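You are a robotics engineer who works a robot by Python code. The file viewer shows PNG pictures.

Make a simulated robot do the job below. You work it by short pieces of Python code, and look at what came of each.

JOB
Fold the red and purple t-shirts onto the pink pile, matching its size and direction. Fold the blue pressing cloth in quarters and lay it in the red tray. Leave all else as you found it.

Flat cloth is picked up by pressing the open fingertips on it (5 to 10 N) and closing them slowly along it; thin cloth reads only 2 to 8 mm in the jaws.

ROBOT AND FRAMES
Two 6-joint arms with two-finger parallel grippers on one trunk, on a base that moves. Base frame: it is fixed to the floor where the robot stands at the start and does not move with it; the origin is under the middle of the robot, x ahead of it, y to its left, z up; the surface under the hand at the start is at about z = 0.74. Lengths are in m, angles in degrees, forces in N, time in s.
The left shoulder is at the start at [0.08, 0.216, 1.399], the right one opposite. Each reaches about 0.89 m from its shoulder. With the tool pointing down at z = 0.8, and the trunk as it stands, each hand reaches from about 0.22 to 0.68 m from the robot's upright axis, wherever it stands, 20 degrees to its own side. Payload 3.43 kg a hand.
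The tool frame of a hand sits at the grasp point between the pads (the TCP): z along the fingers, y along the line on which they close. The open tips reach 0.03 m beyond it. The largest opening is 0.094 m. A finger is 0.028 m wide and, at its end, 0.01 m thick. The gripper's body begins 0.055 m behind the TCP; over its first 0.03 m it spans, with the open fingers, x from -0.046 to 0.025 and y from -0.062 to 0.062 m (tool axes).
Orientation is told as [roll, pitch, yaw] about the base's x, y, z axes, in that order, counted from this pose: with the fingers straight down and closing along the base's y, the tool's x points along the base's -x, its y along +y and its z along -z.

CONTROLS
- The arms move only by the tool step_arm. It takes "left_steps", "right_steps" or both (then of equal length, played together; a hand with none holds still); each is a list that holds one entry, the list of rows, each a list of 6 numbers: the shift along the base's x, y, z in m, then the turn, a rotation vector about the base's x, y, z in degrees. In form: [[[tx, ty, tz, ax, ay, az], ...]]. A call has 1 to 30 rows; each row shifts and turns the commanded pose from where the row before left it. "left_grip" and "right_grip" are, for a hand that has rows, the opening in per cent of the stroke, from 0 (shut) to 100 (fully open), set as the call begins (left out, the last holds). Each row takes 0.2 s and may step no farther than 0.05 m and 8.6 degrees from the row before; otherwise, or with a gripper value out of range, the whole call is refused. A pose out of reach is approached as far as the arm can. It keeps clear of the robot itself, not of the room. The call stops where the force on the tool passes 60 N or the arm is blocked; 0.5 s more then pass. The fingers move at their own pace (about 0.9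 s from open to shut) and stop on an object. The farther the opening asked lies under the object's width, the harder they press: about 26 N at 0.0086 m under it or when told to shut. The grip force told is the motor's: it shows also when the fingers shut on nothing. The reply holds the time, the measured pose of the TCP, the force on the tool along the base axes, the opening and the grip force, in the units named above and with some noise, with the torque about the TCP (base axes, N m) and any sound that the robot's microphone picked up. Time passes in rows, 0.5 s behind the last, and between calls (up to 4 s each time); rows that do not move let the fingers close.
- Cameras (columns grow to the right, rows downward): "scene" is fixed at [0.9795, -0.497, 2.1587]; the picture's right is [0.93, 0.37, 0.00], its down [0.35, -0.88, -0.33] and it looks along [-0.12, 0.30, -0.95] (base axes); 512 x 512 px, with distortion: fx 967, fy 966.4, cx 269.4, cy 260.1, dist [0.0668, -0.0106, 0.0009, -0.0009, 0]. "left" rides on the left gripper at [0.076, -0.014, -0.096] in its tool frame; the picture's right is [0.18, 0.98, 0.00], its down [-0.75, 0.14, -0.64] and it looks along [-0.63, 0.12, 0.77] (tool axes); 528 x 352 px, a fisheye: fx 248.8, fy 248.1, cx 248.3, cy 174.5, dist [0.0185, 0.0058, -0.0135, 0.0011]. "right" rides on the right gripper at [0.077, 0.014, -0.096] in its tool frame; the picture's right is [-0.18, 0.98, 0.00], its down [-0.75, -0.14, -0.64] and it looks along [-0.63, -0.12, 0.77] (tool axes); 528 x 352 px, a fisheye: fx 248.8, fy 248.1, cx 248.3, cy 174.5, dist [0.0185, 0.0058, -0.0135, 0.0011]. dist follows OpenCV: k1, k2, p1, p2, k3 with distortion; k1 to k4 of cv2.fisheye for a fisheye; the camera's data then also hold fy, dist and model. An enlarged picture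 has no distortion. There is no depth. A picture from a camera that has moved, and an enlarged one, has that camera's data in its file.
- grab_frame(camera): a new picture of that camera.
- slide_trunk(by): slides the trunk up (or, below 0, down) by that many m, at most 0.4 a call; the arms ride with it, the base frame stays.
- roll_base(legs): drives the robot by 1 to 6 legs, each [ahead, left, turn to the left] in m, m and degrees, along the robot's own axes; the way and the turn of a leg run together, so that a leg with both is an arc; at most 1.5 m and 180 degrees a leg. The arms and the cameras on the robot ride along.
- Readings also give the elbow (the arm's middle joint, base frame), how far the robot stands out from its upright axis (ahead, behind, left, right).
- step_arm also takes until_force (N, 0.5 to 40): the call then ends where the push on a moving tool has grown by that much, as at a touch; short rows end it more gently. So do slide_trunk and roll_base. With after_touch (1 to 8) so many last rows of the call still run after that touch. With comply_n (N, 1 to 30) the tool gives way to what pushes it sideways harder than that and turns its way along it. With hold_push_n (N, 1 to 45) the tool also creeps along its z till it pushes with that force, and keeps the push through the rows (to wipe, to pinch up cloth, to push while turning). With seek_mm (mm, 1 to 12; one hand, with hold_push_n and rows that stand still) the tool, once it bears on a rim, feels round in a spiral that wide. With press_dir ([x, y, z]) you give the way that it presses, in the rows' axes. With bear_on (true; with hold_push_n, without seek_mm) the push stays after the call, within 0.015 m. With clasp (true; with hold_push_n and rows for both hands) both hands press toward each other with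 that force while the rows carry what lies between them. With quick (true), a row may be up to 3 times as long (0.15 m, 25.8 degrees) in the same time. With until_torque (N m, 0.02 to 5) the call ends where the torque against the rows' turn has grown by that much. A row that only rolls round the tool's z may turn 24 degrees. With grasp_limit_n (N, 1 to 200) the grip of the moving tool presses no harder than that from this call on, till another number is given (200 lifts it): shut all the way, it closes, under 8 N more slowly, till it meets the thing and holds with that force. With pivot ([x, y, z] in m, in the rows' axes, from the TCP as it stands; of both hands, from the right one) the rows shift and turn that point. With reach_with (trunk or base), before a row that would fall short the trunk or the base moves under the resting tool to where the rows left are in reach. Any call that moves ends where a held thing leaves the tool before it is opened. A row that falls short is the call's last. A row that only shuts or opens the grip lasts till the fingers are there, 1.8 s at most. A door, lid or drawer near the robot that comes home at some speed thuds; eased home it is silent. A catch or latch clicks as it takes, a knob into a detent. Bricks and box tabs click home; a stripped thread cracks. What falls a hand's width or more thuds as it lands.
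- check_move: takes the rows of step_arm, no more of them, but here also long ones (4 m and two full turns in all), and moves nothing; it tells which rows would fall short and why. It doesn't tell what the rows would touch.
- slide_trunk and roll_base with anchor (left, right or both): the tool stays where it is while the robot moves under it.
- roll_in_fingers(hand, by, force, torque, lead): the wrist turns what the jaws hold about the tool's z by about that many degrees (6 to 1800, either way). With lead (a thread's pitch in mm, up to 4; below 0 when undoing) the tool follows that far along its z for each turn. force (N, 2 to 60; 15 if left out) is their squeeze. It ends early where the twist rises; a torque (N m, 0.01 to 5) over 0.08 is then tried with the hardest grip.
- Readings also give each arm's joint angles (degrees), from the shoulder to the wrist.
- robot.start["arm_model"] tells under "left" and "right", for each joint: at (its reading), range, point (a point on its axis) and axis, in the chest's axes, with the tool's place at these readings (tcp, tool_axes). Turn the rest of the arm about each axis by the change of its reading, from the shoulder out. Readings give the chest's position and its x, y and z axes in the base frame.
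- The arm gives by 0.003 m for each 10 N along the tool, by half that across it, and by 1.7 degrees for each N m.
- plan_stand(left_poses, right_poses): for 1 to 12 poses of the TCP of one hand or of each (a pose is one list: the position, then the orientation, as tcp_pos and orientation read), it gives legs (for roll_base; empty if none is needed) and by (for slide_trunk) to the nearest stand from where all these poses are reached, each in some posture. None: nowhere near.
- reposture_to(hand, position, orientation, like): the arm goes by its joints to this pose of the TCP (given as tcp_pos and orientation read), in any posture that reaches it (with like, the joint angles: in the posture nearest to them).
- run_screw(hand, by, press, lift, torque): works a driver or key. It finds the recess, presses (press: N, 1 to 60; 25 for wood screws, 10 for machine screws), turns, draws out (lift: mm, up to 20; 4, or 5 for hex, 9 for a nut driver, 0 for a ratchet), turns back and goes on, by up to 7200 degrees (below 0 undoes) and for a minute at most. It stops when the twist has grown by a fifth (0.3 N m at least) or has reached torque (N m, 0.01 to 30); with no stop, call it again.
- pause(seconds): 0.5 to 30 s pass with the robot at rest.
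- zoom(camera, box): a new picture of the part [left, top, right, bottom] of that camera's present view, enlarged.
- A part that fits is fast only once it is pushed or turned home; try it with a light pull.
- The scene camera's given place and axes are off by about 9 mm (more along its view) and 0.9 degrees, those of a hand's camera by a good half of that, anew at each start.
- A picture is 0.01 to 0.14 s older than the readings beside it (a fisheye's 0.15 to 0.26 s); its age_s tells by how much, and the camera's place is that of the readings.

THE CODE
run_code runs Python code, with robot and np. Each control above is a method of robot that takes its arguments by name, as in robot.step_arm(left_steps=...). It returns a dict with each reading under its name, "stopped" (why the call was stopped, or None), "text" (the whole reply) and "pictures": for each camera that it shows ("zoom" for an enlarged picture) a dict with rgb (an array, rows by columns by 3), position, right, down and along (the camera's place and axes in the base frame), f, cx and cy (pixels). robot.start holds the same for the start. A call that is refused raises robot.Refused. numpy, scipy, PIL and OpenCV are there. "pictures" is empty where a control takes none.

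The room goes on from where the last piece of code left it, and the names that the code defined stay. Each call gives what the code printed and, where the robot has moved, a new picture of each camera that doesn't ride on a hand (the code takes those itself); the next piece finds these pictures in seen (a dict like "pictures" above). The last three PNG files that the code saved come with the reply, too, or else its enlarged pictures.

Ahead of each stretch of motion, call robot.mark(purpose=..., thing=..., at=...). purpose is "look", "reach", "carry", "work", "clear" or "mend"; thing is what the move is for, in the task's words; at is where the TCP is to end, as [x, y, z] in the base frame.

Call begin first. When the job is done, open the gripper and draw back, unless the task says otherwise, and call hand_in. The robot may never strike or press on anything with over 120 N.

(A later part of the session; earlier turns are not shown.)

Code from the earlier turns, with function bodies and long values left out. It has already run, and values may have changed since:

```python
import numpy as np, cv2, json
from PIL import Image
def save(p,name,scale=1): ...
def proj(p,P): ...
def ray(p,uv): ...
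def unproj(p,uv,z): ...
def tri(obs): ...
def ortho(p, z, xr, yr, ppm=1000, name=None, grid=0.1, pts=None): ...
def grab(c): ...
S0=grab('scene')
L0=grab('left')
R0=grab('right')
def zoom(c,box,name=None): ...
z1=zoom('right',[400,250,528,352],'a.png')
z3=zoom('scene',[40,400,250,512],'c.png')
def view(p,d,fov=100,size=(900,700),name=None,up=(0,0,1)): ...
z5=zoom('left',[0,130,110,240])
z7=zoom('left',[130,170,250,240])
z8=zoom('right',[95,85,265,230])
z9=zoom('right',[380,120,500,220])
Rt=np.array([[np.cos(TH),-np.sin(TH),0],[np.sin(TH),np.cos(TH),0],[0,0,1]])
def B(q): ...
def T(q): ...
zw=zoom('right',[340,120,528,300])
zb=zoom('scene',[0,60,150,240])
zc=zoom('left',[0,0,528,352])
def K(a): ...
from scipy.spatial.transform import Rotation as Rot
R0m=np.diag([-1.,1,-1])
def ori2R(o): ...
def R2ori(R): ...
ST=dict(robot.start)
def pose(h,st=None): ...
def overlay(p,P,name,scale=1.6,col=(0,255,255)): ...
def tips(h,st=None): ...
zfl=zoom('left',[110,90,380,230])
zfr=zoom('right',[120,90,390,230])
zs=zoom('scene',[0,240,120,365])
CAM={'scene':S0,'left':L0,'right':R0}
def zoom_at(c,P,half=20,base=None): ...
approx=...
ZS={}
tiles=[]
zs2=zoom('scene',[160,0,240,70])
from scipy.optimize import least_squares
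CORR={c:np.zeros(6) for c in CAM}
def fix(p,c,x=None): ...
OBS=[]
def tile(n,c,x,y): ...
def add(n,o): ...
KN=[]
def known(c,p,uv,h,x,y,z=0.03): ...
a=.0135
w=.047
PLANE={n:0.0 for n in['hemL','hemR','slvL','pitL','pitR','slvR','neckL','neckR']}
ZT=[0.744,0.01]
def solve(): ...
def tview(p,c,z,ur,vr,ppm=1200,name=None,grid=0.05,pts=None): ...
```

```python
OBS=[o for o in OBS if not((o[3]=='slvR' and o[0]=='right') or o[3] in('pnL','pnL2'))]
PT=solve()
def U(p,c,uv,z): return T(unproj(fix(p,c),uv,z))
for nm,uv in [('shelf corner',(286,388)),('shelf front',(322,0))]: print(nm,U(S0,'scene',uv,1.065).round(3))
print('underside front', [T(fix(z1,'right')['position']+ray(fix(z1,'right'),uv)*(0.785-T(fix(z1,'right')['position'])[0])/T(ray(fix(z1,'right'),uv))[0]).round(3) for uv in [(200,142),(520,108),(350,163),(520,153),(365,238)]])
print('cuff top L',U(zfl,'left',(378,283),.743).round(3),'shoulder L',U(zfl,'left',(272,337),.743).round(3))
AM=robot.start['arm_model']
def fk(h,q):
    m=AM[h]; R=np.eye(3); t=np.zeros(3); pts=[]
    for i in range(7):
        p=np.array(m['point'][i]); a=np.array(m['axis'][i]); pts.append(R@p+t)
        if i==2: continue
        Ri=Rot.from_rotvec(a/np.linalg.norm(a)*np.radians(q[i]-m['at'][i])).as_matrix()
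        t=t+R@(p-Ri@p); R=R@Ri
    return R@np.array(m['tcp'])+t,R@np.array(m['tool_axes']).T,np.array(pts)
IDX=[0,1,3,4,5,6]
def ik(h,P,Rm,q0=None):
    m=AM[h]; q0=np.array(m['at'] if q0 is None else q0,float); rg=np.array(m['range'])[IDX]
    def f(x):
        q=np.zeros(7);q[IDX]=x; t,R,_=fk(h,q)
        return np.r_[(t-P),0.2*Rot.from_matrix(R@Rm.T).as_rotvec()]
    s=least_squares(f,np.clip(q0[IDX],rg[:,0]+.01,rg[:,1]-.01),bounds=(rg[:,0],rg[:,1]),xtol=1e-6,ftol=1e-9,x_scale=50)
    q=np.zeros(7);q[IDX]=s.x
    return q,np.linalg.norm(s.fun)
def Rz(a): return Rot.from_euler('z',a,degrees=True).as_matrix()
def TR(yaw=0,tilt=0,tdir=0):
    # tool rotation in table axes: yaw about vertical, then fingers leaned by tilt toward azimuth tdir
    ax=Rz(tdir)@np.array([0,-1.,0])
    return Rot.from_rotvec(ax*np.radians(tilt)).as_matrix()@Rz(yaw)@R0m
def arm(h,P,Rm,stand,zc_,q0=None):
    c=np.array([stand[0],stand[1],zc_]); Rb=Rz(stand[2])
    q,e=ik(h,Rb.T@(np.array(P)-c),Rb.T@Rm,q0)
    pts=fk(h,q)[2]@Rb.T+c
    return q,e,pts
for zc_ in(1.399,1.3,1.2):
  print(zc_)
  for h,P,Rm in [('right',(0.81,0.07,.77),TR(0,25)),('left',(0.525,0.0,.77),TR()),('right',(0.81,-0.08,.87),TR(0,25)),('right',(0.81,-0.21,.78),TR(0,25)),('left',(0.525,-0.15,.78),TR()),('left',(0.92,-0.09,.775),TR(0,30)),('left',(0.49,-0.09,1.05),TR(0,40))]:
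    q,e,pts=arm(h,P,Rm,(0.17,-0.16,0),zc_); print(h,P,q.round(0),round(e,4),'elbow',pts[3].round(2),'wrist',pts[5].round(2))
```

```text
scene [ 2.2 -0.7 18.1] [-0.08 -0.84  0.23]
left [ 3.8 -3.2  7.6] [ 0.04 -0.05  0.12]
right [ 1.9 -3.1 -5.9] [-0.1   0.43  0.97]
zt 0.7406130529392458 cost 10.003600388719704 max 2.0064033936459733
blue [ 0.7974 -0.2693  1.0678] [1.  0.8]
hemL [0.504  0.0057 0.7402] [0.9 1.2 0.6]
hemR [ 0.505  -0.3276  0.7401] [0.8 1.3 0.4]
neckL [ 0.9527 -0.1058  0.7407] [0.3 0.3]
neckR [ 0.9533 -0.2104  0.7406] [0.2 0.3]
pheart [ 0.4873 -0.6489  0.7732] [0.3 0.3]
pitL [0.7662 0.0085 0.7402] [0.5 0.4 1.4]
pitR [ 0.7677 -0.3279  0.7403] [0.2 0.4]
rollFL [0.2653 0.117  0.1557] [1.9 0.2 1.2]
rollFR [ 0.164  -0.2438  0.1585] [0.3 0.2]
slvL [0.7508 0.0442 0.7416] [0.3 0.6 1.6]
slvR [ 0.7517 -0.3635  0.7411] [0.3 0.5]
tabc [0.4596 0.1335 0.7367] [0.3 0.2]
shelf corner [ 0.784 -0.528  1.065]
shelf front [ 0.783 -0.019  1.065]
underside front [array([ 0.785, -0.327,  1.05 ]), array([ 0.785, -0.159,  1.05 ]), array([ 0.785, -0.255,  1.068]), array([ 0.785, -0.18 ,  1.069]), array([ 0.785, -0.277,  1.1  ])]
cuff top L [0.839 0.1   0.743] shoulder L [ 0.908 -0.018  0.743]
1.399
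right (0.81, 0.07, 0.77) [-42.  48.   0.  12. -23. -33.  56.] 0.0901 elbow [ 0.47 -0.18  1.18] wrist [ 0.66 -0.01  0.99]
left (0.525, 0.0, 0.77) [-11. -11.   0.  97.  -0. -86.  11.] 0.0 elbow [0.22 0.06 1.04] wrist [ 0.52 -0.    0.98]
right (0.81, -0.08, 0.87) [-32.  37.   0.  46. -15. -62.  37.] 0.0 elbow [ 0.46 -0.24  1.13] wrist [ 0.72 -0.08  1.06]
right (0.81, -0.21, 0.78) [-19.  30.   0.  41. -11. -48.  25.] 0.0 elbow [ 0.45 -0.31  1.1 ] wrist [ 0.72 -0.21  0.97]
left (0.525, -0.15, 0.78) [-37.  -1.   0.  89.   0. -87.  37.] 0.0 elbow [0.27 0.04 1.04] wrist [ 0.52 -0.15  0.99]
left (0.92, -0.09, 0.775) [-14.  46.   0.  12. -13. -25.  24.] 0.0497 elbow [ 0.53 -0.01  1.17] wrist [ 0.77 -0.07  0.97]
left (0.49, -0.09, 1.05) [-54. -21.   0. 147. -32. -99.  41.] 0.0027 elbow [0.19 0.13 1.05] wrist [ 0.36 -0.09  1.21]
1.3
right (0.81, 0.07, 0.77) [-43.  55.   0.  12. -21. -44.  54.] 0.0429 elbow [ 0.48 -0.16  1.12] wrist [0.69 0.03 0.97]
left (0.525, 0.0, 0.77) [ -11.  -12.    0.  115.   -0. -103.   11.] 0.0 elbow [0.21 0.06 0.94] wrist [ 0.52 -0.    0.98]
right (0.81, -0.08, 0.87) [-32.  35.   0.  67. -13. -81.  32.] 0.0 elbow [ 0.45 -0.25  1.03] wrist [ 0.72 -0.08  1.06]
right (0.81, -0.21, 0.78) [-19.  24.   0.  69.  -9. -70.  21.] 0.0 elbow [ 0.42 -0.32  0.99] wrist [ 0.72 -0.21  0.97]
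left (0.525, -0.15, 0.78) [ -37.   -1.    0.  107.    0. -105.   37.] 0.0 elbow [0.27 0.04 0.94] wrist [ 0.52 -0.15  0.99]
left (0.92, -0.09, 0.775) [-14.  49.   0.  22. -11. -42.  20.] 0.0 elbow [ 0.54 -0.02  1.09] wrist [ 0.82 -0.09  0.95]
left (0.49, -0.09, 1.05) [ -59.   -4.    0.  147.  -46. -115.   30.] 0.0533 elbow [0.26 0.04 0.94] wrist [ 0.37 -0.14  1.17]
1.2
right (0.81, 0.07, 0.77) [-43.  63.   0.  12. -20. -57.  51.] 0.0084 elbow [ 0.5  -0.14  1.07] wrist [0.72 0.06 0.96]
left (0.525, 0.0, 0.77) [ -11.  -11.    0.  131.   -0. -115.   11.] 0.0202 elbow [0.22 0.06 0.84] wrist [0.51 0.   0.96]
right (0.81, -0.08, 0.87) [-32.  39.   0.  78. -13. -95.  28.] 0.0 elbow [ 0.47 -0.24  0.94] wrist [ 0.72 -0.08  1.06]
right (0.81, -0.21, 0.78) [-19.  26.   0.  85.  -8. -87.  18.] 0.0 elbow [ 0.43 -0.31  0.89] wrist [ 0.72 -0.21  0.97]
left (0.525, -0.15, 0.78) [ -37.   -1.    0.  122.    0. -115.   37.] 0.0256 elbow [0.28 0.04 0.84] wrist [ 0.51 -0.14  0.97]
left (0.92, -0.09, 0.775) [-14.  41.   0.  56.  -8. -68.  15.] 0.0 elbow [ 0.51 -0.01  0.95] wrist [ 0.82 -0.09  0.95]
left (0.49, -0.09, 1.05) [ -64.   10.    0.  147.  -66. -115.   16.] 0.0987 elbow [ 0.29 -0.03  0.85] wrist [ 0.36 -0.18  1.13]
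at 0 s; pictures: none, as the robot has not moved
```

```python
from scipy.spatial.transform import Slerp
ZTAB=0.738
HS=('left','right')
def upd(r):
    for k_,v in r.items():
        if k_ not in('pictures','text'): ST[k_]=v
    return r
def cur(h):
    t,R=pose(h); return T(t),Rt.T@R
def stand():
    x,y,hd=ST['robot x, y, heading']; p=T(np.array(ST['chest position'])); return (p[0],p[1],hd-16.2),p[2]
def rep(r=None):
    if r is not None and r.get('stopped'): print('STOPPED',r['stopped'])
    for h in HS:
        t,R=cur(h); print(h,t.round(4),'dir',R[:,2].round(2),'y',R[:,1].round(2),'w',ST[h+'_width'],'gf',ST[h+'_gripper_force'],'F',T(ST[h+'_ft_force']).round(1))
    s,z=stand(); print('stand',np.round(s,3),round(z,3),'t',ST['time_s'])
    if r is not None:
        for l in r['text'].split('\n'):
            if any(w in l.lower() for w in('sound','short','heard','left the','thud','note')): print('  >',l)
# body spheres in tool axes
TOOLS=[((0,s*.052,z),.016) for s in(-1,1) for z in(0.015,-.01,-.035)]+[((x,y,z),.028) for x in(-.005,.005) for y in(-.045,0,.045) for z in(-.08,-.105)]+[((-.04,0,-.10),.028),((.076,0,-.10),.026),((0,0,-.15),.048),((0,0,-.205),.056)]
def spheres(h,P,Rm,pts):
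    S=[(P+Rm@np.array(c),r) for c,r in TOOLS]
    for a in np.linspace(0,.85,6): S.append((pts[3]*(1-a)+pts[5]*a,.052))
    for a in np.linspace(0.3,.9,4): S.append((pts[1]*(1-a)+pts[3]*a,.06))
    return np.array([s[0] for s in S]),np.array([s[1] for s in S])
def boxd(C,r,lo,hi):
    d=np.maximum(np.maximum(np.array(lo)-C,C-np.array(hi)),0); return (np.linalg.norm(d,axis=1)-r).min()
def sim(tr,st=None,zc_=None,every=1,verbose=False,q0=None):
    if st is None: st,zc_=stand()
    n=max(len(v) for v in tr.values()); q=q0 or {h:np.array(ST[h+'_joint angles']) for h in HS}; q=dict(q)
    out=dict(err=0,shelf=9,table=9,arms=9,lim=99)
    for i in sorted(set(list(range(0,n,every))+[n-1])):
        SS={};info=[]
        for h in HS:
            P,Rm=tr[h][min(i,len(tr[h])-1)] if h in tr else cur(h)
            q[h],e,pts=arm(h,P,Rm,st,zc_,q[h]); C,r=SS[h]=spheres(h,P,Rm,pts)
            sh=boxd(C,r,(.784,-.528,1.048),(1.1,1.3,1.068)); tb=boxd(C[6:],r[6:],(.46,-1.09,.70),(1.1,1.3,ZTAB))
            tb=min(tb,boxd(C[6:],r[6:],(-.5,-1.09,.70),(.45,-.475,.745)))
            rg=np.array(AM[h]['range'])[IDX]; lim=np.minimum(q[h][IDX]-rg[:,0],rg[:,1]-q[h][IDX]).min()
            out['err']=max(out['err'],e);out['shelf']=min(out['shelf'],sh);out['table']=min(out['table'],tb);out['lim']=min(out['lim'],lim)
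            info.append('%s q%s e%.3f sh%.3f tb%.3f'%(h[0],q[h][IDX].round(0).astype(int),e,sh,tb))
        d=(np.linalg.norm(SS['left'][0][:,None]-SS['right'][0][None],axis=2)-SS['left'][1][:,None]-SS['right'][1][None]).min()
        out['arms']=min(out['arms'],d)
        if verbose: print(i,*info,'arms %.3f'%d)
    return {k_:round(float(v),3) for k_,v in out.items()}
def interp(way,n,ease=True):
    # smooth path through poses way[0..], n samples after the first
    from scipy.interpolate import PchipInterpolator
    P=np.array([w[0] for w in way],float); Rs=Rot.from_matrix([w[1] for w in way])
    d=[max(np.linalg.norm(P[i+1]-P[i]),0.2*(Rs[i+1]*Rs[i].inv()).magnitude(),1e-4) for i in range(len(way)-1)]
    s=np.r_[0,np.cumsum(d)];s/=s[-1]
    t=np.arange(1,n+1)/n
    if ease: t=0.5*t+0.5*(3*t*t-2*t**3)
    t=np.clip(t,0,1)
    return list(zip(PchipInterpolator(s,P)(t),Slerp(s,Rs)(t).as_matrix()))
def rows(h,tr,start=None):
    P,Rm=start or cur(h); out=[]
    for p,r in tr:
        out.append([float(x) for x in np.r_[B(np.array(p)-P),B(np.degrees(Rot.from_matrix(r@Rm.T).as_rotvec()))]]); P,Rm=np.array(p),r
    return out
def plan(step=0.04,rot=7.5,nmin=2,**ways):
    n=nmin
    while True:
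        tr={h:interp([cur(h)]+list(w),n) for h,w in ways.items()}
        A=np.vstack([rows(h,tr[h]) for h in tr])
        if np.linalg.norm(A[:,:3],axis=1).max()<=step and np.linalg.norm(A[:,3:],axis=1).max()<=rot: return tr
        n+=1
def run(tr,grip=None,show=True,**kw):
    R_={h:rows(h,tr[h]) for h in tr}; n=len(next(iter(R_.values()))); m=-(-n//30); ch=-(-n//m)
    for i in range(0,n,ch):
        a={h+'_steps':[R_[h][i:i+ch]] for h in R_}
        if grip is not None and i==0:
            for h in R_:
                g=grip.get(h) if isinstance(grip,dict) else grip
                if g is not None: a[h+'_grip']=g
        r=upd(robot.step_arm(**a,**kw))
        if r['stopped']: break
    if show: rep(r)
    return r
def chk(tr):
    r=robot.check_move(**{h+'_steps':[rows(h,tr[h])[:30]] for h in tr}); print(r['text'][:700])
def mark(p,thing,at): robot.mark(purpose=p,thing=thing,at=[float(round(x,3)) for x in B(at)])
def tipz(tilt): a=np.radians(abs(tilt)); return 0.03*np.cos(a)+0.0135*np.sin(a)
def at_tip(u,v,zs,yaw=0,tilt=0):
    # TCP pose whose lowest fingertip corner is at (u,v,zs); fingers lean forward (toward yaw) by tilt
    Rm=TR(yaw,tilt,yaw); c=np.array([0.0135*np.clip(tilt/10,-1,1),0,0.03])
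    return np.array([u,v,zs])-Rm@c,Rm
def foldpath(p0,p1,h,yaw0,yaw1,tilt,n,z0=ZTAB,z1=ZTAB+.012,tilt1=None):
    out=[]
    for t in np.arange(1,n+1)/n:
        a=np.pi*t; s=(1-np.cos(a))/2
        q=np.array(p0)*(1-s)+np.array(p1)*s
        out.append(at_tip(q[0],q[1],z0*(1-s)+z1*s+h*np.sin(a),yaw0*(1-s)+yaw1*s,tilt if tilt1 is None else tilt*(1-s)+tilt1*s))
    return out
for st,zc_ in[((0.19,-0.16,0),1.28),((0.19,-0.16,0),1.25),((0.19,-0.12,8),1.28)]:
    tr={'right':[at_tip(.807,.062,ZTAB,30,30)]+foldpath((.807,.062),(.807,-.208),.085,30,-20,30,8),'left':[at_tip(.522,-.01,ZTAB,0,15)]+foldpath((.522,-.01),(.522,-.136),.045,0,0,15,8)}
    print(st,zc_,sim(tr,st,zc_,every=2,verbose=True))
```

```text
0 l q[-18 -22 126  -5 -89  17] e0.000 sh0.264 tb0.080 r q[-41  46  30  -7 -47  14] e0.000 sh0.065 tb0.055 arms 0.044
2 l q[-22 -20 130  -6 -96  21] e0.000 sh0.252 tb0.114 r q[-39  37  59  -9 -68  18] e0.000 sh0.028 tb0.117 arms 0.034
4 l q[ -32  -16  130   -8 -102   30] e0.000 sh0.244 tb0.131 r q[-34  29  78 -14 -81  28] e0.000 sh0.027 tb0.146 arms 0.031
6 l q[ -40  -12  125  -10 -102   37] e0.000 sh0.248 tb0.123 r q[-28  23  84 -19 -84  39] e0.000 sh0.029 tb0.126 arms 0.025
8 l q[-43 -11 119 -10 -97  41] e0.000 sh0.261 tb0.092 r q[-25  21  77 -21 -76  46] e0.000 sh0.060 tb0.067 arms 0.026
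(0.19, -0.16, 0) 1.28 {'err': 0.0, 'shelf': 0.027, 'table': 0.055, 'arms': 0.025, 'lim': 13.232}
0 l q[-18 -21 130  -5 -95  17] e0.000 sh0.264 tb0.080 r q[-41  43  42  -6 -56  13] e0.000 sh0.065 tb0.055 arms 0.037
2 l q[ -22  -19  135   -6 -102   20] e0.000 sh0.252 tb0.114 r q[-39  37  64  -9 -73  17] e0.000 sh0.028 tb0.117 arms 0.034
4 l q[ -32  -14  134   -8 -108   29] e0.000 sh0.244 tb0.131 r q[-34  30  82 -14 -85  27] e0.000 sh0.027 tb0.146 arms 0.023
6 l q[ -40  -10  129  -10 -108   36] e0.000 sh0.248 tb0.123 r q[-28  24  87 -19 -88  37] e0.000 sh0.029 tb0.126 arms 0.014
8 l q[ -43  -10  124  -10 -102   40] e0.000 sh0.261 tb0.092 r q[-25  21  82 -21 -81  44] e0.000 sh0.060 tb0.067 arms 0.016
(0.19, -0.16, 0) 1.25 {'err': 0.0, 'shelf': 0.027, 'table': 0.055, 'arms': 0.014, 'lim': 7.301}
0 l q[-34 -14 120  -7 -92  25] e0.000 sh0.264 tb0.080 r q[-31  30  60  -5 -60  10] e0.000 sh0.065 tb0.055 arms 0.028
2 l q[-38 -12 124  -7 -99  28] e0.000 sh0.252 tb0.114 r q[-29  26  77  -7 -74  14] e0.000 sh0.028 tb0.117 arms 0.026
4 l q[ -45   -7  123   -9 -103   34] e0.000 sh0.244 tb0.131 r q[-23  20  92 -13 -85  24] e0.000 sh0.027 tb0.146 arms 0.013
6 l q[ -51   -3  117  -10 -103   40] e0.000 sh0.248 tb0.123 r q[-16  15  95 -17 -86  34] e0.000 sh0.029 tb0.126 arms 0.004
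8 l q[-54  -2 110 -11 -97  43] e0.000 sh0.261 tb0.092 r q[-12  13  88 -19 -78  40] e0.000 sh0.060 tb0.067 arms 0.007
(0.19, -0.12, 8) 1.28 {'err': 0.0, 'shelf': 0.027, 'table': 0.055, 'arms': 0.004, 'lim': 11.704}
at 0 s; pictures: none, as the robot has not moved
```

```python
def rel(pz,st1,z1):
    # pose now that becomes pz once the robot stands at st1 with chest z1
    st0,z0=stand(); Rr=Rz(st0[2]-st1[2])
    return Rr@(pz[0]-np.array([st1[0],st1[1],z1]))+np.array([st0[0],st0[1],z0]),Rr@pz[1]
def drive(st1,**kw):
    st0,_=stand(); d=Rz(-st0[2])@np.array([st1[0]-st0[0],st1[1]-st0[1],0]); a=np.radians(st1[2]-st0[2])
    if abs(a)>1e-4:  # arc: way is along the turning robot's axes
        M=np.array([[np.sin(a),np.cos(a)-1],[1-np.cos(a),np.sin(a)]])/a; d=np.linalg.solve(M,d[:2])
    r=upd(robot.roll_base(legs=[[float(d[0]),float(d[1]),float(np.degrees(a))]],**kw)); rep(r); return r
def trunk(z,**kw):
    r=upd(robot.slide_trunk(by=float(z-stand()[1]),**kw)); rep(r); return r
ST1=(0.19,-0.16,0)
gR=at_tip(.805,.062,ZTAB+.07,30,25); gL=at_tip(.522,-.008,ZTAB+.07,0,3)
tr=plan(right=[rel(gR,ST1,1.28)],left=[rel(gL,ST1,1.28)])
print(len(tr['left']),tr['left'][-1][0],tr['right'][-1][0],sim(tr,every=2,verbose=True)); chk(tr)
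```

```text
0 l q[  -4   30   85    0 -115    4] e0.000 sh0.100 tb0.312 r q[   7   29   86    0 -115   -8] e0.000 sh0.229 tb0.306 arms 0.306
2 l q[  -5   25   91    0 -115    5] e0.006 sh0.124 tb0.308 r q[   1   28   88    1 -113   -5] e0.000 sh0.217 tb0.307 arms 0.256
4 l q[  -5   19   99    0 -115    5] e0.012 sh0.156 tb0.303 r q[  -5   26   89    2 -109   -2] e0.000 sh0.201 tb0.302 arms 0.195
6 l q[  -6   12  107    0 -115    6] e0.015 sh0.193 tb0.297 r q[ -13   26   87    1 -104    2] e0.000 sh0.184 tb0.295 arms 0.134
8 l q[  -8    6  115    0 -115    8] e0.017 sh0.233 tb0.291 r q[-21  28  83   1 -98   5] e0.000 sh0.166 tb0.288 arms 0.089
10 l q[  -9    0  121    0 -115    9] e0.015 sh0.272 tb0.285 r q[-28  31  76  -1 -90   7] e0.000 sh0.148 tb0.280 arms 0.070
12 l q[ -11   -6  126   -1 -115   11] e0.012 sh0.308 tb0.281 r q[-33  36  67  -2 -82   9] e0.000 sh0.132 tb0.271 arms 0.041
14 l q[ -13  -10  130   -1 -115   13] e0.008 sh0.337 tb0.281 r q[-38  41  56  -4 -74  10] e0.000 sh0.119 tb0.261 arms 0.022
16 l q[ -15  -13  132   -1 -115   14] e0.004 sh0.359 tb0.283 r q[-41  46  45  -5 -67  12] e0.000 sh0.109 tb0.254 arms 0.015
17 [0.36398439 0.05253767 0.95717085] [0.65247017 0.04138831 0.95989458] {'err': 0.017, 'shelf': 0.1, 'table': 0.254, 'arms': 0.015, 'lim': 0.0}
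left hand would fall short: row 3, 4, 5, 6, 7, 8, 9, 11 (row 3: joint 5 at its end (1 is at the shoulder); short by 0.015 m and 0.0 degrees; the last pose is in reach with the trunk moved by 0.05 m; with reach_with the robot looks for a place from which the rows are in reach)
right hand would fall short: row 16, 17 (row 16: the arm would meet the other arm; short by 0.021 m and 2.0 degrees; the last pose is in reach with the trunk moved by -0.35 m; with reach_with the robot looks for a place from which the rows are in reach)
at 0 s; pictures: scene
```

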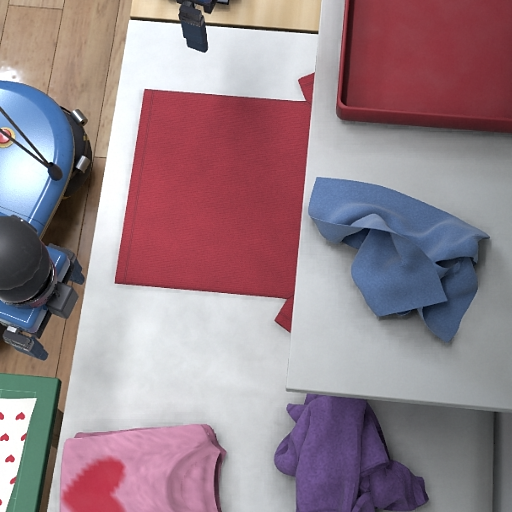

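```python
gR=at_tip(.79,.05,ZTAB+.06,30,25); gL=at_tip(.52,-.004,ZTAB+.05,0,15)
a=rel(gL,ST1,1.28); mid=((cur('left')[0]+a[0])/2+np.array([0,0,-.025]),Slerp([0,1],Rot.from_matrix([cur('left')[1],a[1]]))(.6).as_matrix())
tr=plan(right=[rel(gR,ST1,1.28)],left=[mid,a])
print(sim(tr,every=2)); 
c=robot.check_move(**{h+'_steps':[rows(h,tr[h])] for h in tr}); print({k_:v for k_,v in c.items() if k_!='pictures'})
if 'short' not in c['text']:
    mark('reach','red t-shirt',gR[0])
    run(tr,grip=48)
    trunk(1.28)
    drive(ST1)
```

```text
{'err': 0.0, 'shelf': 0.099, 'table': 0.244, 'arms': 0.044, 'lim': 0.526}
{'stopped': None, 'text': 'every row is in reach', 'every row is in reach': ''}
left [0.3656 0.0566 0.9402] dir [ 0.25 -0.07 -0.97] y [0.28 0.96 0.  ] w 0.0456 gf 0.1 F [ 1.1  0.5 -0.2]
right [0.6342 0.0348 0.95  ] dir [ 0.41  0.1  -0.91] y [-0.24  0.97 -0.  ] w 0.0445 gf 0.0 F [-1.5  0.3  1.1]
stand [  0.    0.  -16.2] 1.399 t 3.7
left [0.3661 0.0567 0.8216] dir [ 0.25 -0.07 -0.97] y [ 0.28  0.96 -0.  ] w 0.0456 gf 0.1 F [-0.6 -1.1 -1.8]
right [0.6337 0.0348 0.8315] dir [ 0.41  0.1  -0.91] y [-0.24  0.97 -0.  ] w 0.0445 gf 0.0 F [0.8 2.7 1. ]
stand [  0.   -0.  -16.2] 1.28 t 5.7
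left [5.219e-01 4.000e-04 8.210e-01] dir [ 0.26  0.   -0.97] y [-0.  1.  0.] w 0.0456 gf 0.1 F [-0.1  0.1 -1.7]
right [0.7861 0.0547 0.8309] dir [ 0.37  0.21 -0.91] y [-0.5   0.87 -0.  ] w 0.0445 gf 0.1 F [-1.5  0.1  1.6]
stand [ 0.187 -0.157 -0.1  ] 1.28 t 8.5
at 8 s; pictures: scene
```

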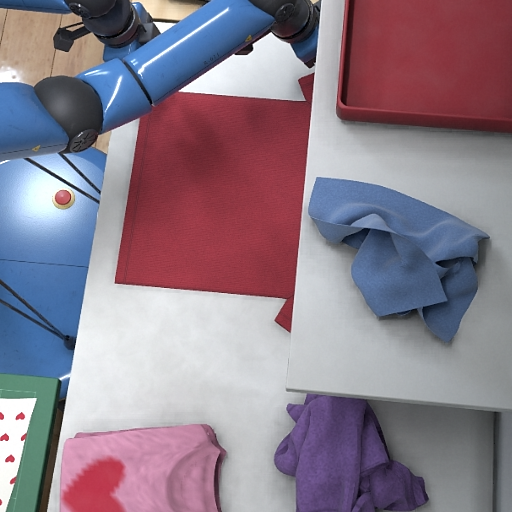

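```python
np.set_printoptions(suppress=True,linewidth=160)
def wide(c): return zoom(c,[0,0,528,352])
def mid(c): return zoom(c,[110,40,400,260])
def hv(c,name,z=ZTAB+.003,half=0.16,ppm=2400,pts=None,pic=None,ctr=None):
    t=cur(c)[0] if ctr is None else ctr; p=pic or grab(c)
    tview(p,c,z,(t[0]-half*.8,t[0]+half*1.2),(t[1]-half*1.2,t[1]+half*1.2),ppm,name,0.05,pts); return p
pl=hv('left','a.png',pts=[PT_ for PT_ in [T(PT['hemL'])]]); pr=hv('right','b.png',pts=[T(PT['slvL']),T(PT['pitL']),(0.839,0.1)])
Image.fromarray(np.vstack([pl['rgb'],pr['rgb']])).resize((792,1056)).save('c.png')
```

```text
at 8 s; pictures: a.png, b.png, c.png
```

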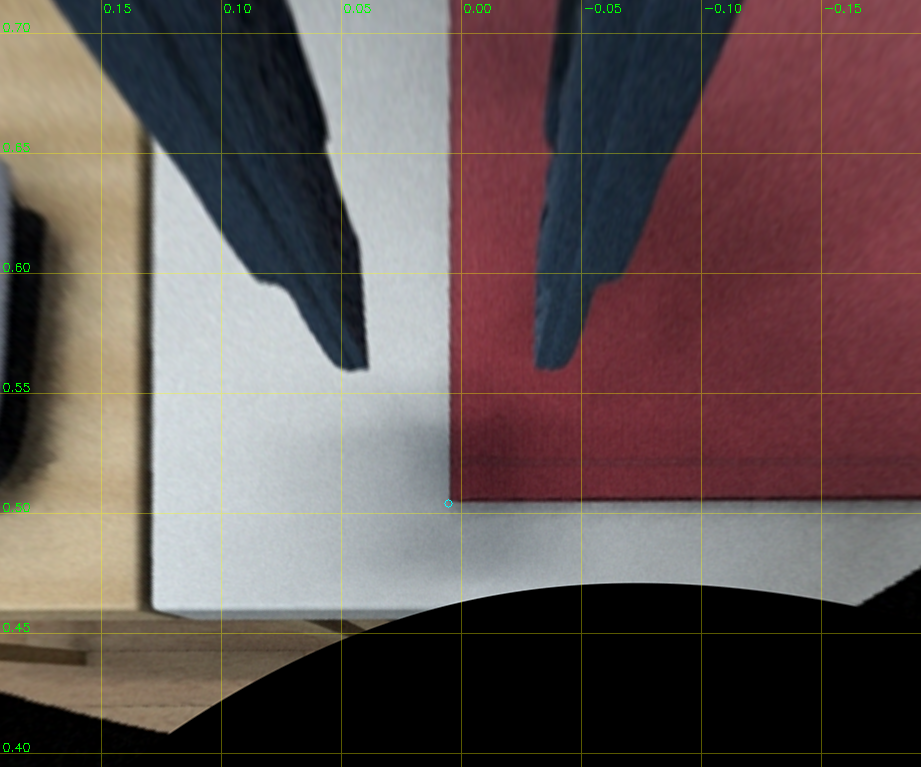

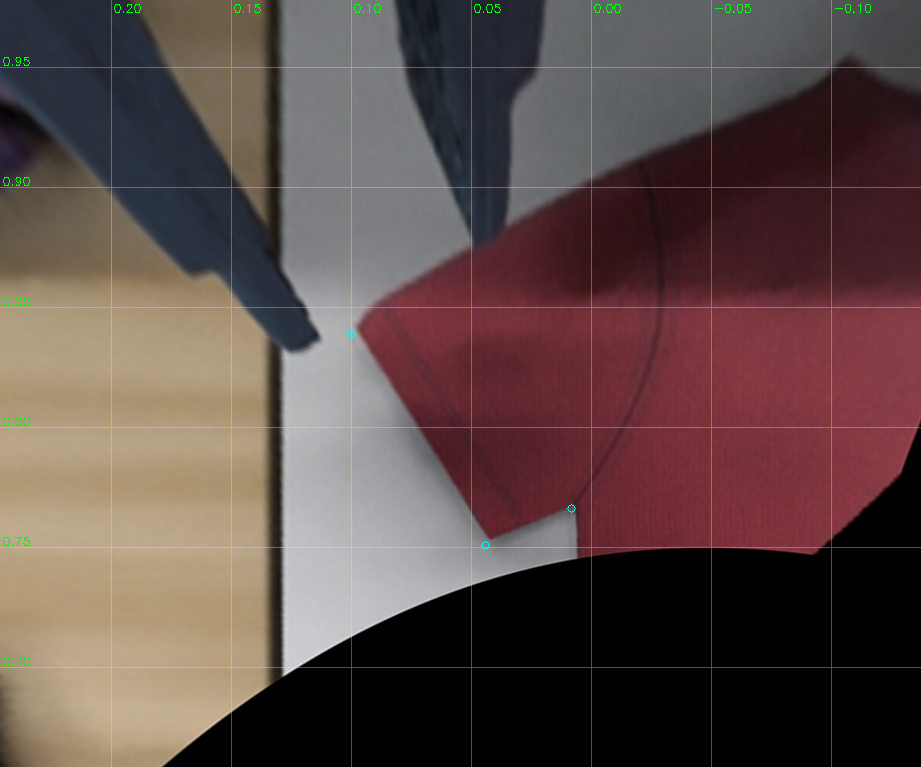

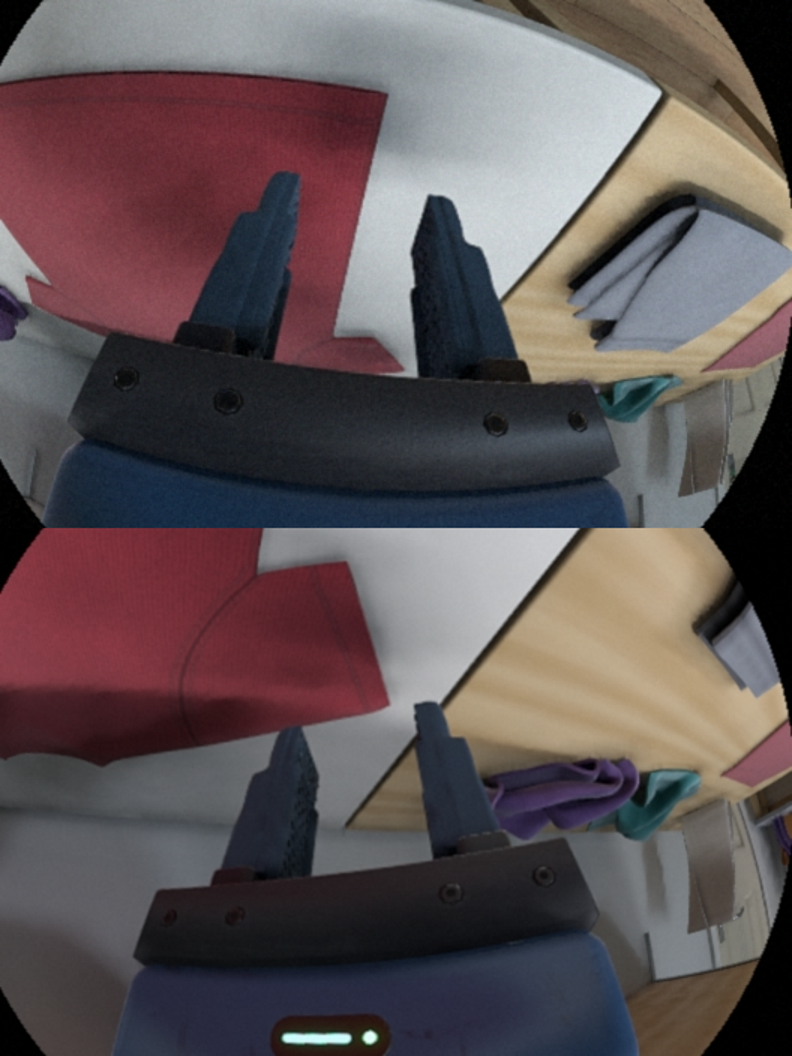

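```python
gR=at_tip(.803,.054,ZTAB+.006,31,25); gL=at_tip(.515,-.011,ZTAB+.006,0,15)
tr=plan(step=.025,right=[gR],left=[gL]); print(sim(tr))
mark('reach','red t-shirt',gR[0])
run(tr)
Z6=[0.,0,0,0,0,0]
def still(hs,n,grip=None,show=True,**kw):
    a={h+'_steps':[[Z6]*n] for h in hs}
    if grip is not None:
        for h in hs: a[h+'_grip']=grip[h] if isinstance(grip,dict) else grip
    r=upd(robot.step_arm(**a,**kw))
    if show: rep(r)
    return r
r=still(HS,5,hold_push_n=7,press_dir=[0,0,-1]); print(r['text'])
def low(h):
    t,R=cur(h); w=ST[h+'_width']/2
    return min((t+R@np.array([x,y,.03]))[2] for x in(-.0135,.0135) for y in(-w,w))
print([round(low(h),4) for h in HS])
def both(name='c.png',box=(130,60,370,230)):
    a=[zoom(h,list(box))['rgb'] for h in HS]; Image.fromarray(np.hstack(a)).save(name)
both()
```

```text
{'err': 0.0, 'shelf': 0.027, 'table': 0.071, 'arms': 0.044, 'lim': 14.895}
left [ 0.5195 -0.0106  0.7766] dir [ 0.26  0.   -0.97] y [-0.  1.  0.] w 0.0456 gf 0.0 F [ 0.5  0.2 -0.8]
right [0.8025 0.0539 0.7773] dir [ 0.36  0.21 -0.91] y [-0.51  0.86 -0.  ] w 0.0445 gf 0.0 F [-1.4  1.3  0.9]
stand [ 0.187 -0.156 -0.1  ] 1.28 t 9.6
left [ 0.5192 -0.0111  0.7741] dir [ 0.26 -0.   -0.97] y [-0.    1.   -0.01] w 0.0451 gf 0.1 F [0.6 2.4 7.2]
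right [0.8021 0.0542 0.7746] dir [ 0.37  0.21 -0.9 ] y [-0.51  0.86 -0.01] w 0.0447 gf 0.1 F [0.7 0.2 7. ]
stand [ 0.185 -0.157 -0.1  ] 1.28 t 10.7
time_s: 10.7
left_tcp_pos: [0.5017, 0.1342, 0.7741]
left_orientation: [-0.3, -15.1, 16.5]
left_ft_force: [-0.1, 2.5, 7.2]
left_mean force: [-0.04, 1.54, 5.07]
left_moment: [-0.31, -0.08, 0.04]
left_width: 0.0451
left_gripper_force: 0.1
left_joint angles: [-19.1, -22.6, 0.0, 126.4, -4.6, -89.5, 18.8]
left_elbow: [0.134, 0.136, 0.932]
right_tcp_pos: [0.7551, 0.2758, 0.7746]
right_orientation: [-0.5, -25.2, 47.2]
right_ft_force: [0.6, 0.4, 7.0]
right_mean force: [-0.08, 0.35, 4.65]
right_moment: [-0.38, 0.02, 0.13]
right_width: 0.0447
right_gripper_force: 0.1
right_joint angles: [-39.7, 49.8, 0.0, 25.7, -5.4, -50.8, 11.3]
right_elbow: [0.528, -0.034, 1.075]
left joints allow a turn about the tool's z of: [190.0, -150.0]
right joints allow a turn about the tool's z of: [160.0, -180.0]
trunk travel left (down, up): [-0.612, 0.228]
robot x, y, heading: [0.2198, -0.0955, 16.1]
stands out: [0.65, 0.36, 0.38, 0.38]
chest position: [0.2216, -0.0988, 1.2805]
chest axes: [[0.9598, 0.2806, 0.001], [-0.2806, 0.9598, 0.0002], [-0.0009, -0.0005, 1.0]]
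[np.float64(0.7415), np.float64(0.7415)]
at 11 s; pictures: scene, c.png
```

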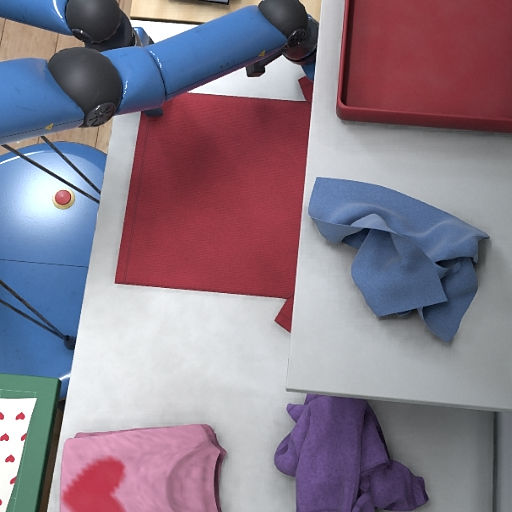

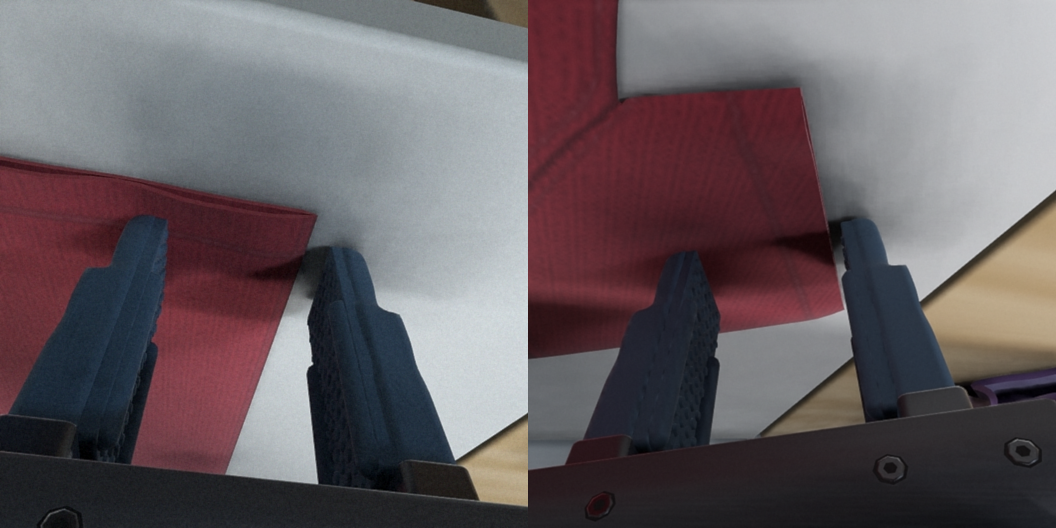

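```python
ZTAB=0.740
r=still(HS,5,grip=0,hold_push_n=7,press_dir=[0,0,-1])
print([round(low(h),4) for h in HS])
both()
```

```text
left [ 0.5194 -0.0123  0.7743] dir [ 0.26 -0.   -0.97] y [-0.  1. -0.] w 0.0032 gf 26.1 F [ 0.5 -0.2  7.3]
right [0.8022 0.054  0.7749] dir [ 0.37  0.22 -0.9 ] y [-0.52  0.86 -0.  ] w 0.004 gf 26.3 F [ 1.1 -0.5  6.5]
stand [ 0.185 -0.157 -0.1  ] 1.28 t 13.1
[np.float64(0.7418), np.float64(0.742)]
at 13 s; pictures: scene, c.png
```

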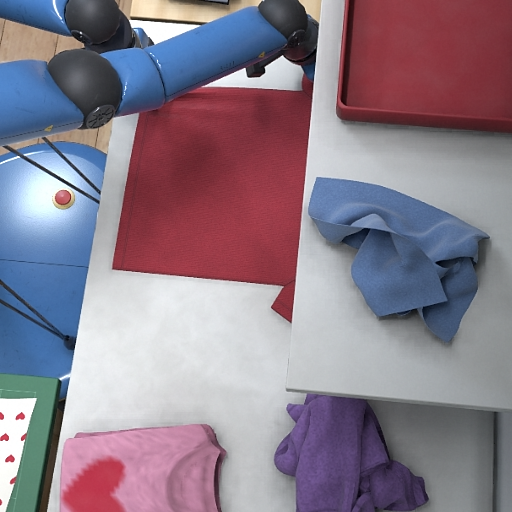

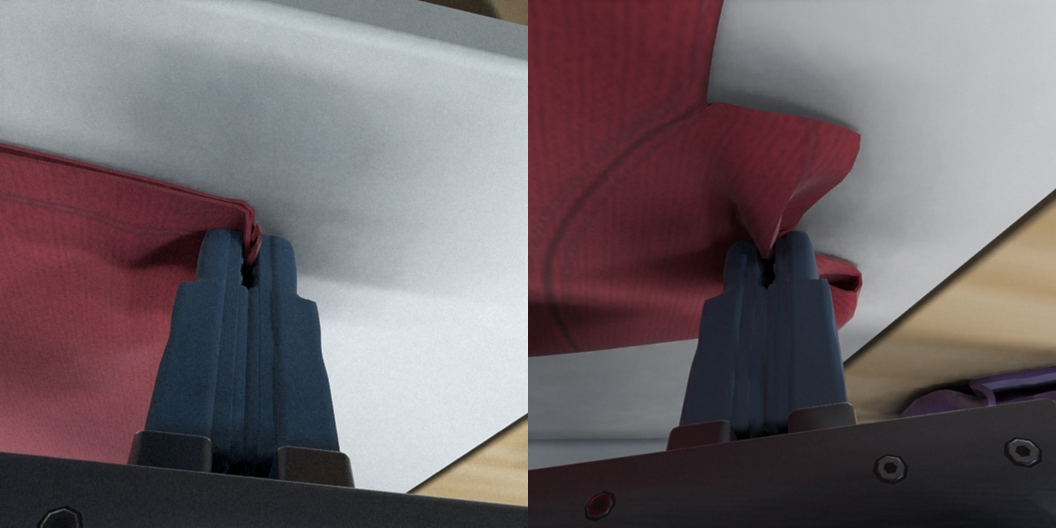

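```python
def sv(name='a.png',z=ZTAB+.003,ur=(0.42,0.82),vr=(-0.5,0.16),ppm=1600,box=(60,20,340,380),pts=None):
    p=zoom('scene',list(box)); tview(p,'scene',z,ur,vr,ppm,name,0.05,pts); return p
p=sv()
```

```text
at 13 s; pictures: a.png
```

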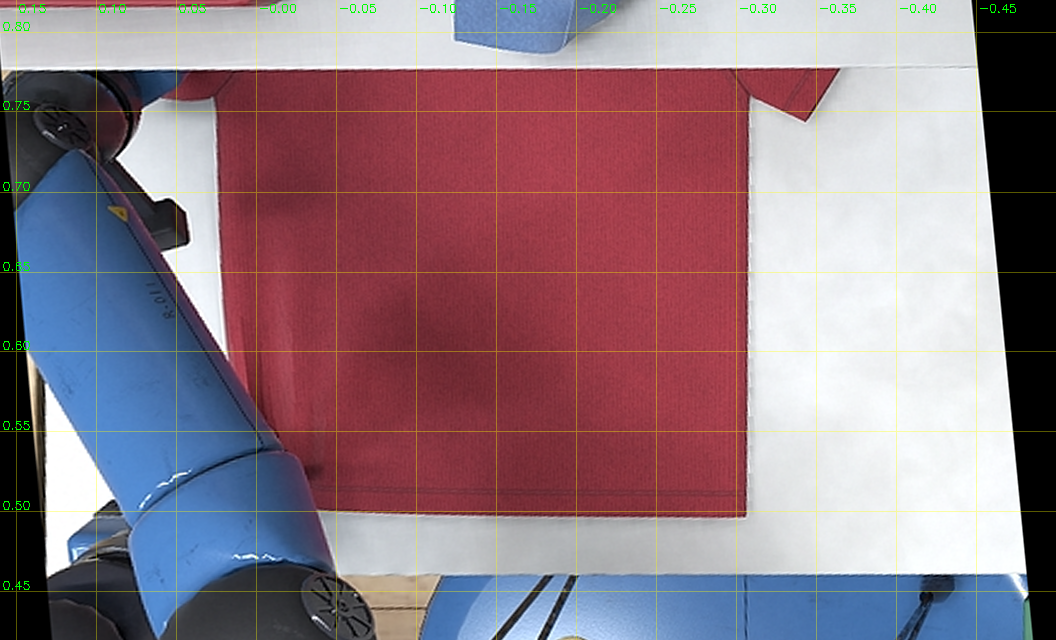

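```python
def tip(h):
    t,R=cur(h); tl=np.degrees(np.arcsin(np.clip(-R[2,0],-1,1))); return t+R@np.array([0.0135*np.clip(tl/10,-1,1),0,.03])
def ok(tr):
    n=len(next(iter(tr.values())))
    c=robot.check_move(**{h+'_steps':[rows(h,tr[h])[:30]] for h in tr})
    A=np.vstack([rows(h,tr[h]) for h in tr]); a,b=np.linalg.norm(A[:,:3],axis=1).max(),np.linalg.norm(A[:,3:],axis=1).max()
    s=sim(tr); print(n,'rows',round(a,3),round(b,1),s,c['text'][:400])
    return 'short' not in c['text'] and s['shelf']>0.008 and s['table']>0.004 and a<=.05 and b<=8.6
pL,pR=tip('left'),tip('right'); print(pL,pR)
vf=-0.049; n=14
tr={'left':foldpath(pL[:2],(pL[0],2*vf-pL[1]-0.002),.028,0,0,15,n,z0=pL[2],z1=ZTAB+.011,tilt1=22),
    'right':foldpath(pR[:2],(pR[0],2*vf-pR[1]),.072,31,-25,25,n,z0=pR[2],z1=ZTAB+.011,tilt1=35)}
print(sim(tr,every=2,verbose=True))
if ok(tr):
    mark('work','red t-shirt',tr['right'][-1][0]); run(tr); both(box=(60,20,460,260)); sv()
```

```text
[ 0.51423151 -0.01241698  0.74181013] [0.80283547 0.05421544 0.74200856]
0 l q[-20 -22 127  -5 -91  19] e0.000 sh0.269 tb0.089 r q[-40  47  34  -5 -57  11] e0.000 sh0.035 tb0.083 arms 0.051
2 l q[-22 -22 129  -6 -93  21] e0.000 sh0.266 tb0.100 r q[-39  41  51  -7 -67  15] e0.000 sh0.021 tb0.111 arms 0.045
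4 l q[-25 -22 131  -7 -94  24] e0.000 sh0.264 tb0.109 r q[-38  36  64 -11 -74  23] e0.000 sh0.023 tb0.129 arms 0.043
6 l q[-30 -21 131  -9 -94  28] e0.000 sh0.264 tb0.113 r q[-36  31  72 -16 -78  33] e0.000 sh0.033 tb0.134 arms 0.041
8 l q[-34 -20 130 -11 -93  32] e0.000 sh0.268 tb0.112 r q[-35  28  76 -22 -81  43] e0.000 sh0.042 tb0.124 arms 0.040
10 l q[-38 -20 128 -13 -91  36] e0.000 sh0.273 tb0.105 r q[-34  26  76 -27 -80  52] e0.000 sh0.051 tb0.102 arms 0.039
12 l q[-40 -20 126 -14 -89  38] e0.000 sh0.280 tb0.094 r q[-33  25  72 -29 -78  59] e0.000 sh0.067 tb0.072 arms 0.038
13 l q[-40 -20 125 -14 -88  39] e0.000 sh0.283 tb0.088 r q[-33  25  69 -30 -75  61] e0.000 sh0.078 tb0.056 arms 0.038
{'err': 0.0, 'shelf': 0.021, 'table': 0.056, 'arms': 0.038, 'lim': 16.265}
14 rows 0.023 6.3 {'err': 0.0, 'shelf': 0.021, 'table': 0.056, 'arms': 0.038, 'lim': 16.246} every row is in reach
left [ 0.5153 -0.0861  0.7818] dir [ 0.37  0.   -0.93] y [0. 1. 0.] w 0.0032 gf 26.8 F [ 1.   0.  -1.2]
right [ 0.7964 -0.1496  0.7801] dir [ 0.52 -0.24 -0.82] y [0.42 0.91 0.  ] w 0.0038 gf 25.8 F [-1.3 -0.1  2.7]
stand [ 0.186 -0.157 -0.1  ] 1.28 t 16.4
at 16 s; pictures: scene, c.png, a.png
```

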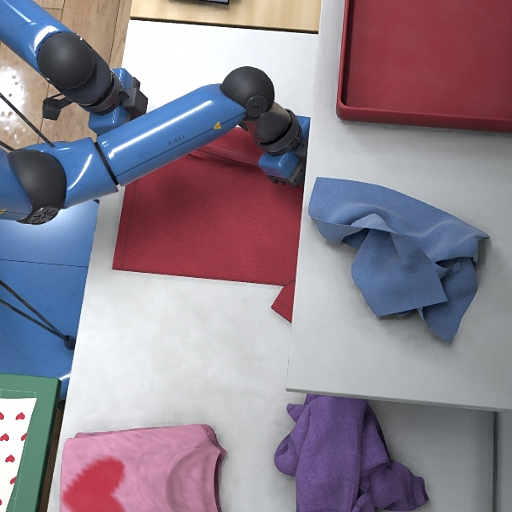

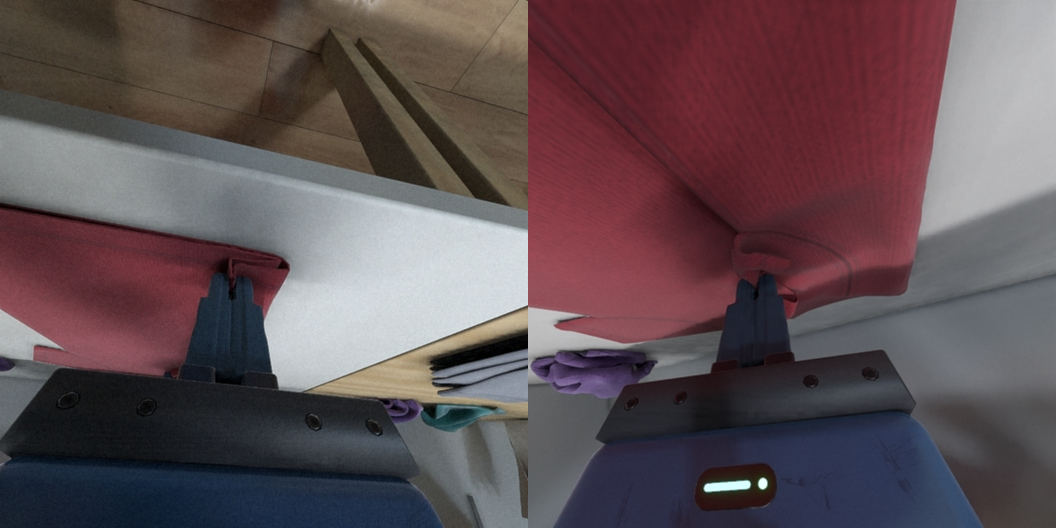

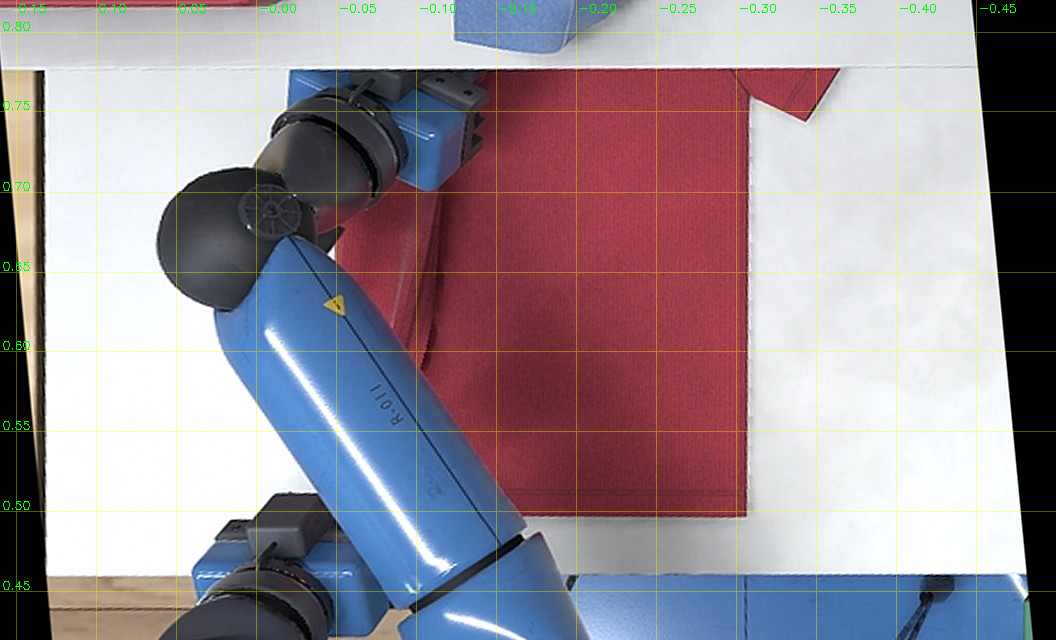

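```python
mark('clear','red t-shirt',cur('right')[0])
r=still(HS,2,grip=30); both()
```

```text
left [ 0.5155 -0.086   0.7816] dir [ 0.37 -0.   -0.93] y [0. 1. 0.] w 0.0281 gf 0.1 F [ 0.8  0.2 -1.9]
right [ 0.7965 -0.1497  0.7794] dir [ 0.52 -0.24 -0.82] y [0.42 0.91 0.  ] w 0.0288 gf 0.1 F [-1.3 -0.8  0.3]
stand [ 0.187 -0.156 -0.1  ] 1.28 t 21.7
at 22 s; pictures: scene, c.png
```

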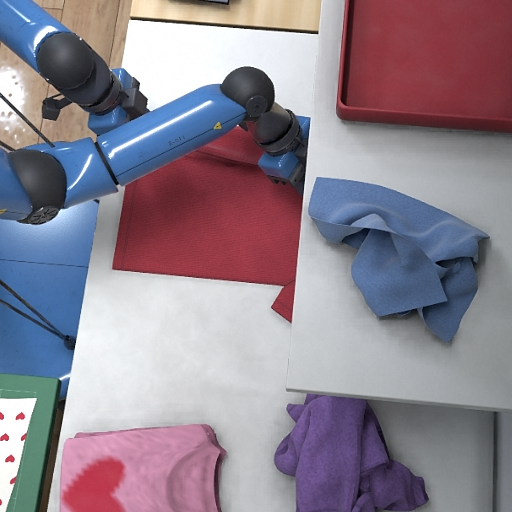

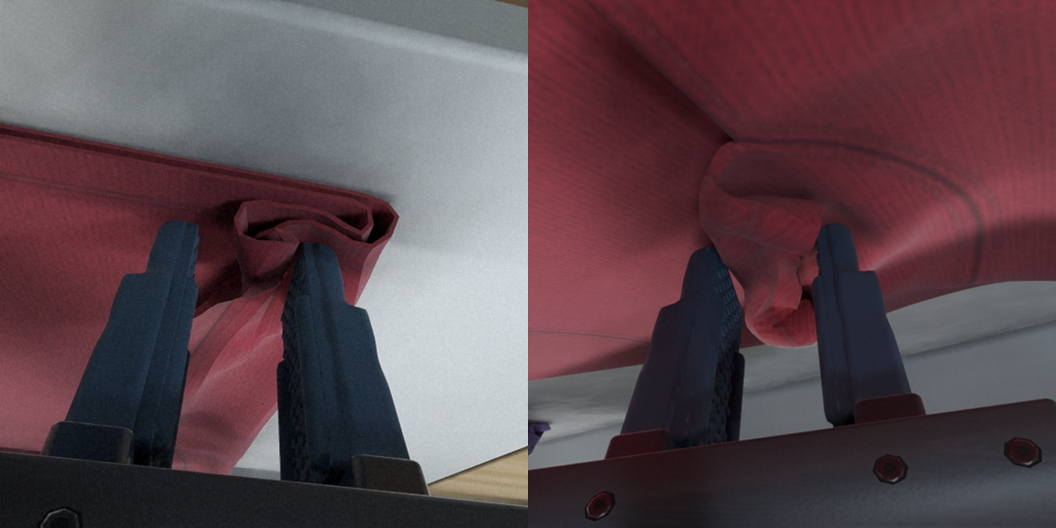

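```python
def sh(h,d,Rm=None):
    t,R=cur(h); return (t+np.array(d,float),R if Rm is None else Rm)
tr=plan(step=.014,left=[sh('left',(0,-.062,-.001))],right=[sh('right',(-.022,-.062,0))])
if ok(tr):
    mark('work','red t-shirt',tr['right'][-1][0]); run(tr,grip=48); both(box=(100,40,420,240))
```

```text
6 rows 0.013 0.0 {'err': 0.0, 'shelf': 0.083, 'table': 0.052, 'arms': 0.011, 'lim': 22.731} every row is in reach
left [ 0.5152 -0.1485  0.78  ] dir [ 0.37  0.   -0.93] y [0. 1. 0.] w 0.0451 gf 0.3 F [ 0.3 -0.1 -1.5]
right [ 0.7749 -0.2121  0.7794] dir [ 0.52 -0.24 -0.82] y [0.42 0.91 0.  ] w 0.0447 gf 0.5 F [-0.5 -0.7  2.5]
stand [ 0.187 -0.157 -0.1  ] 1.28 t 23.3
at 24 s; pictures: scene, c.png
```

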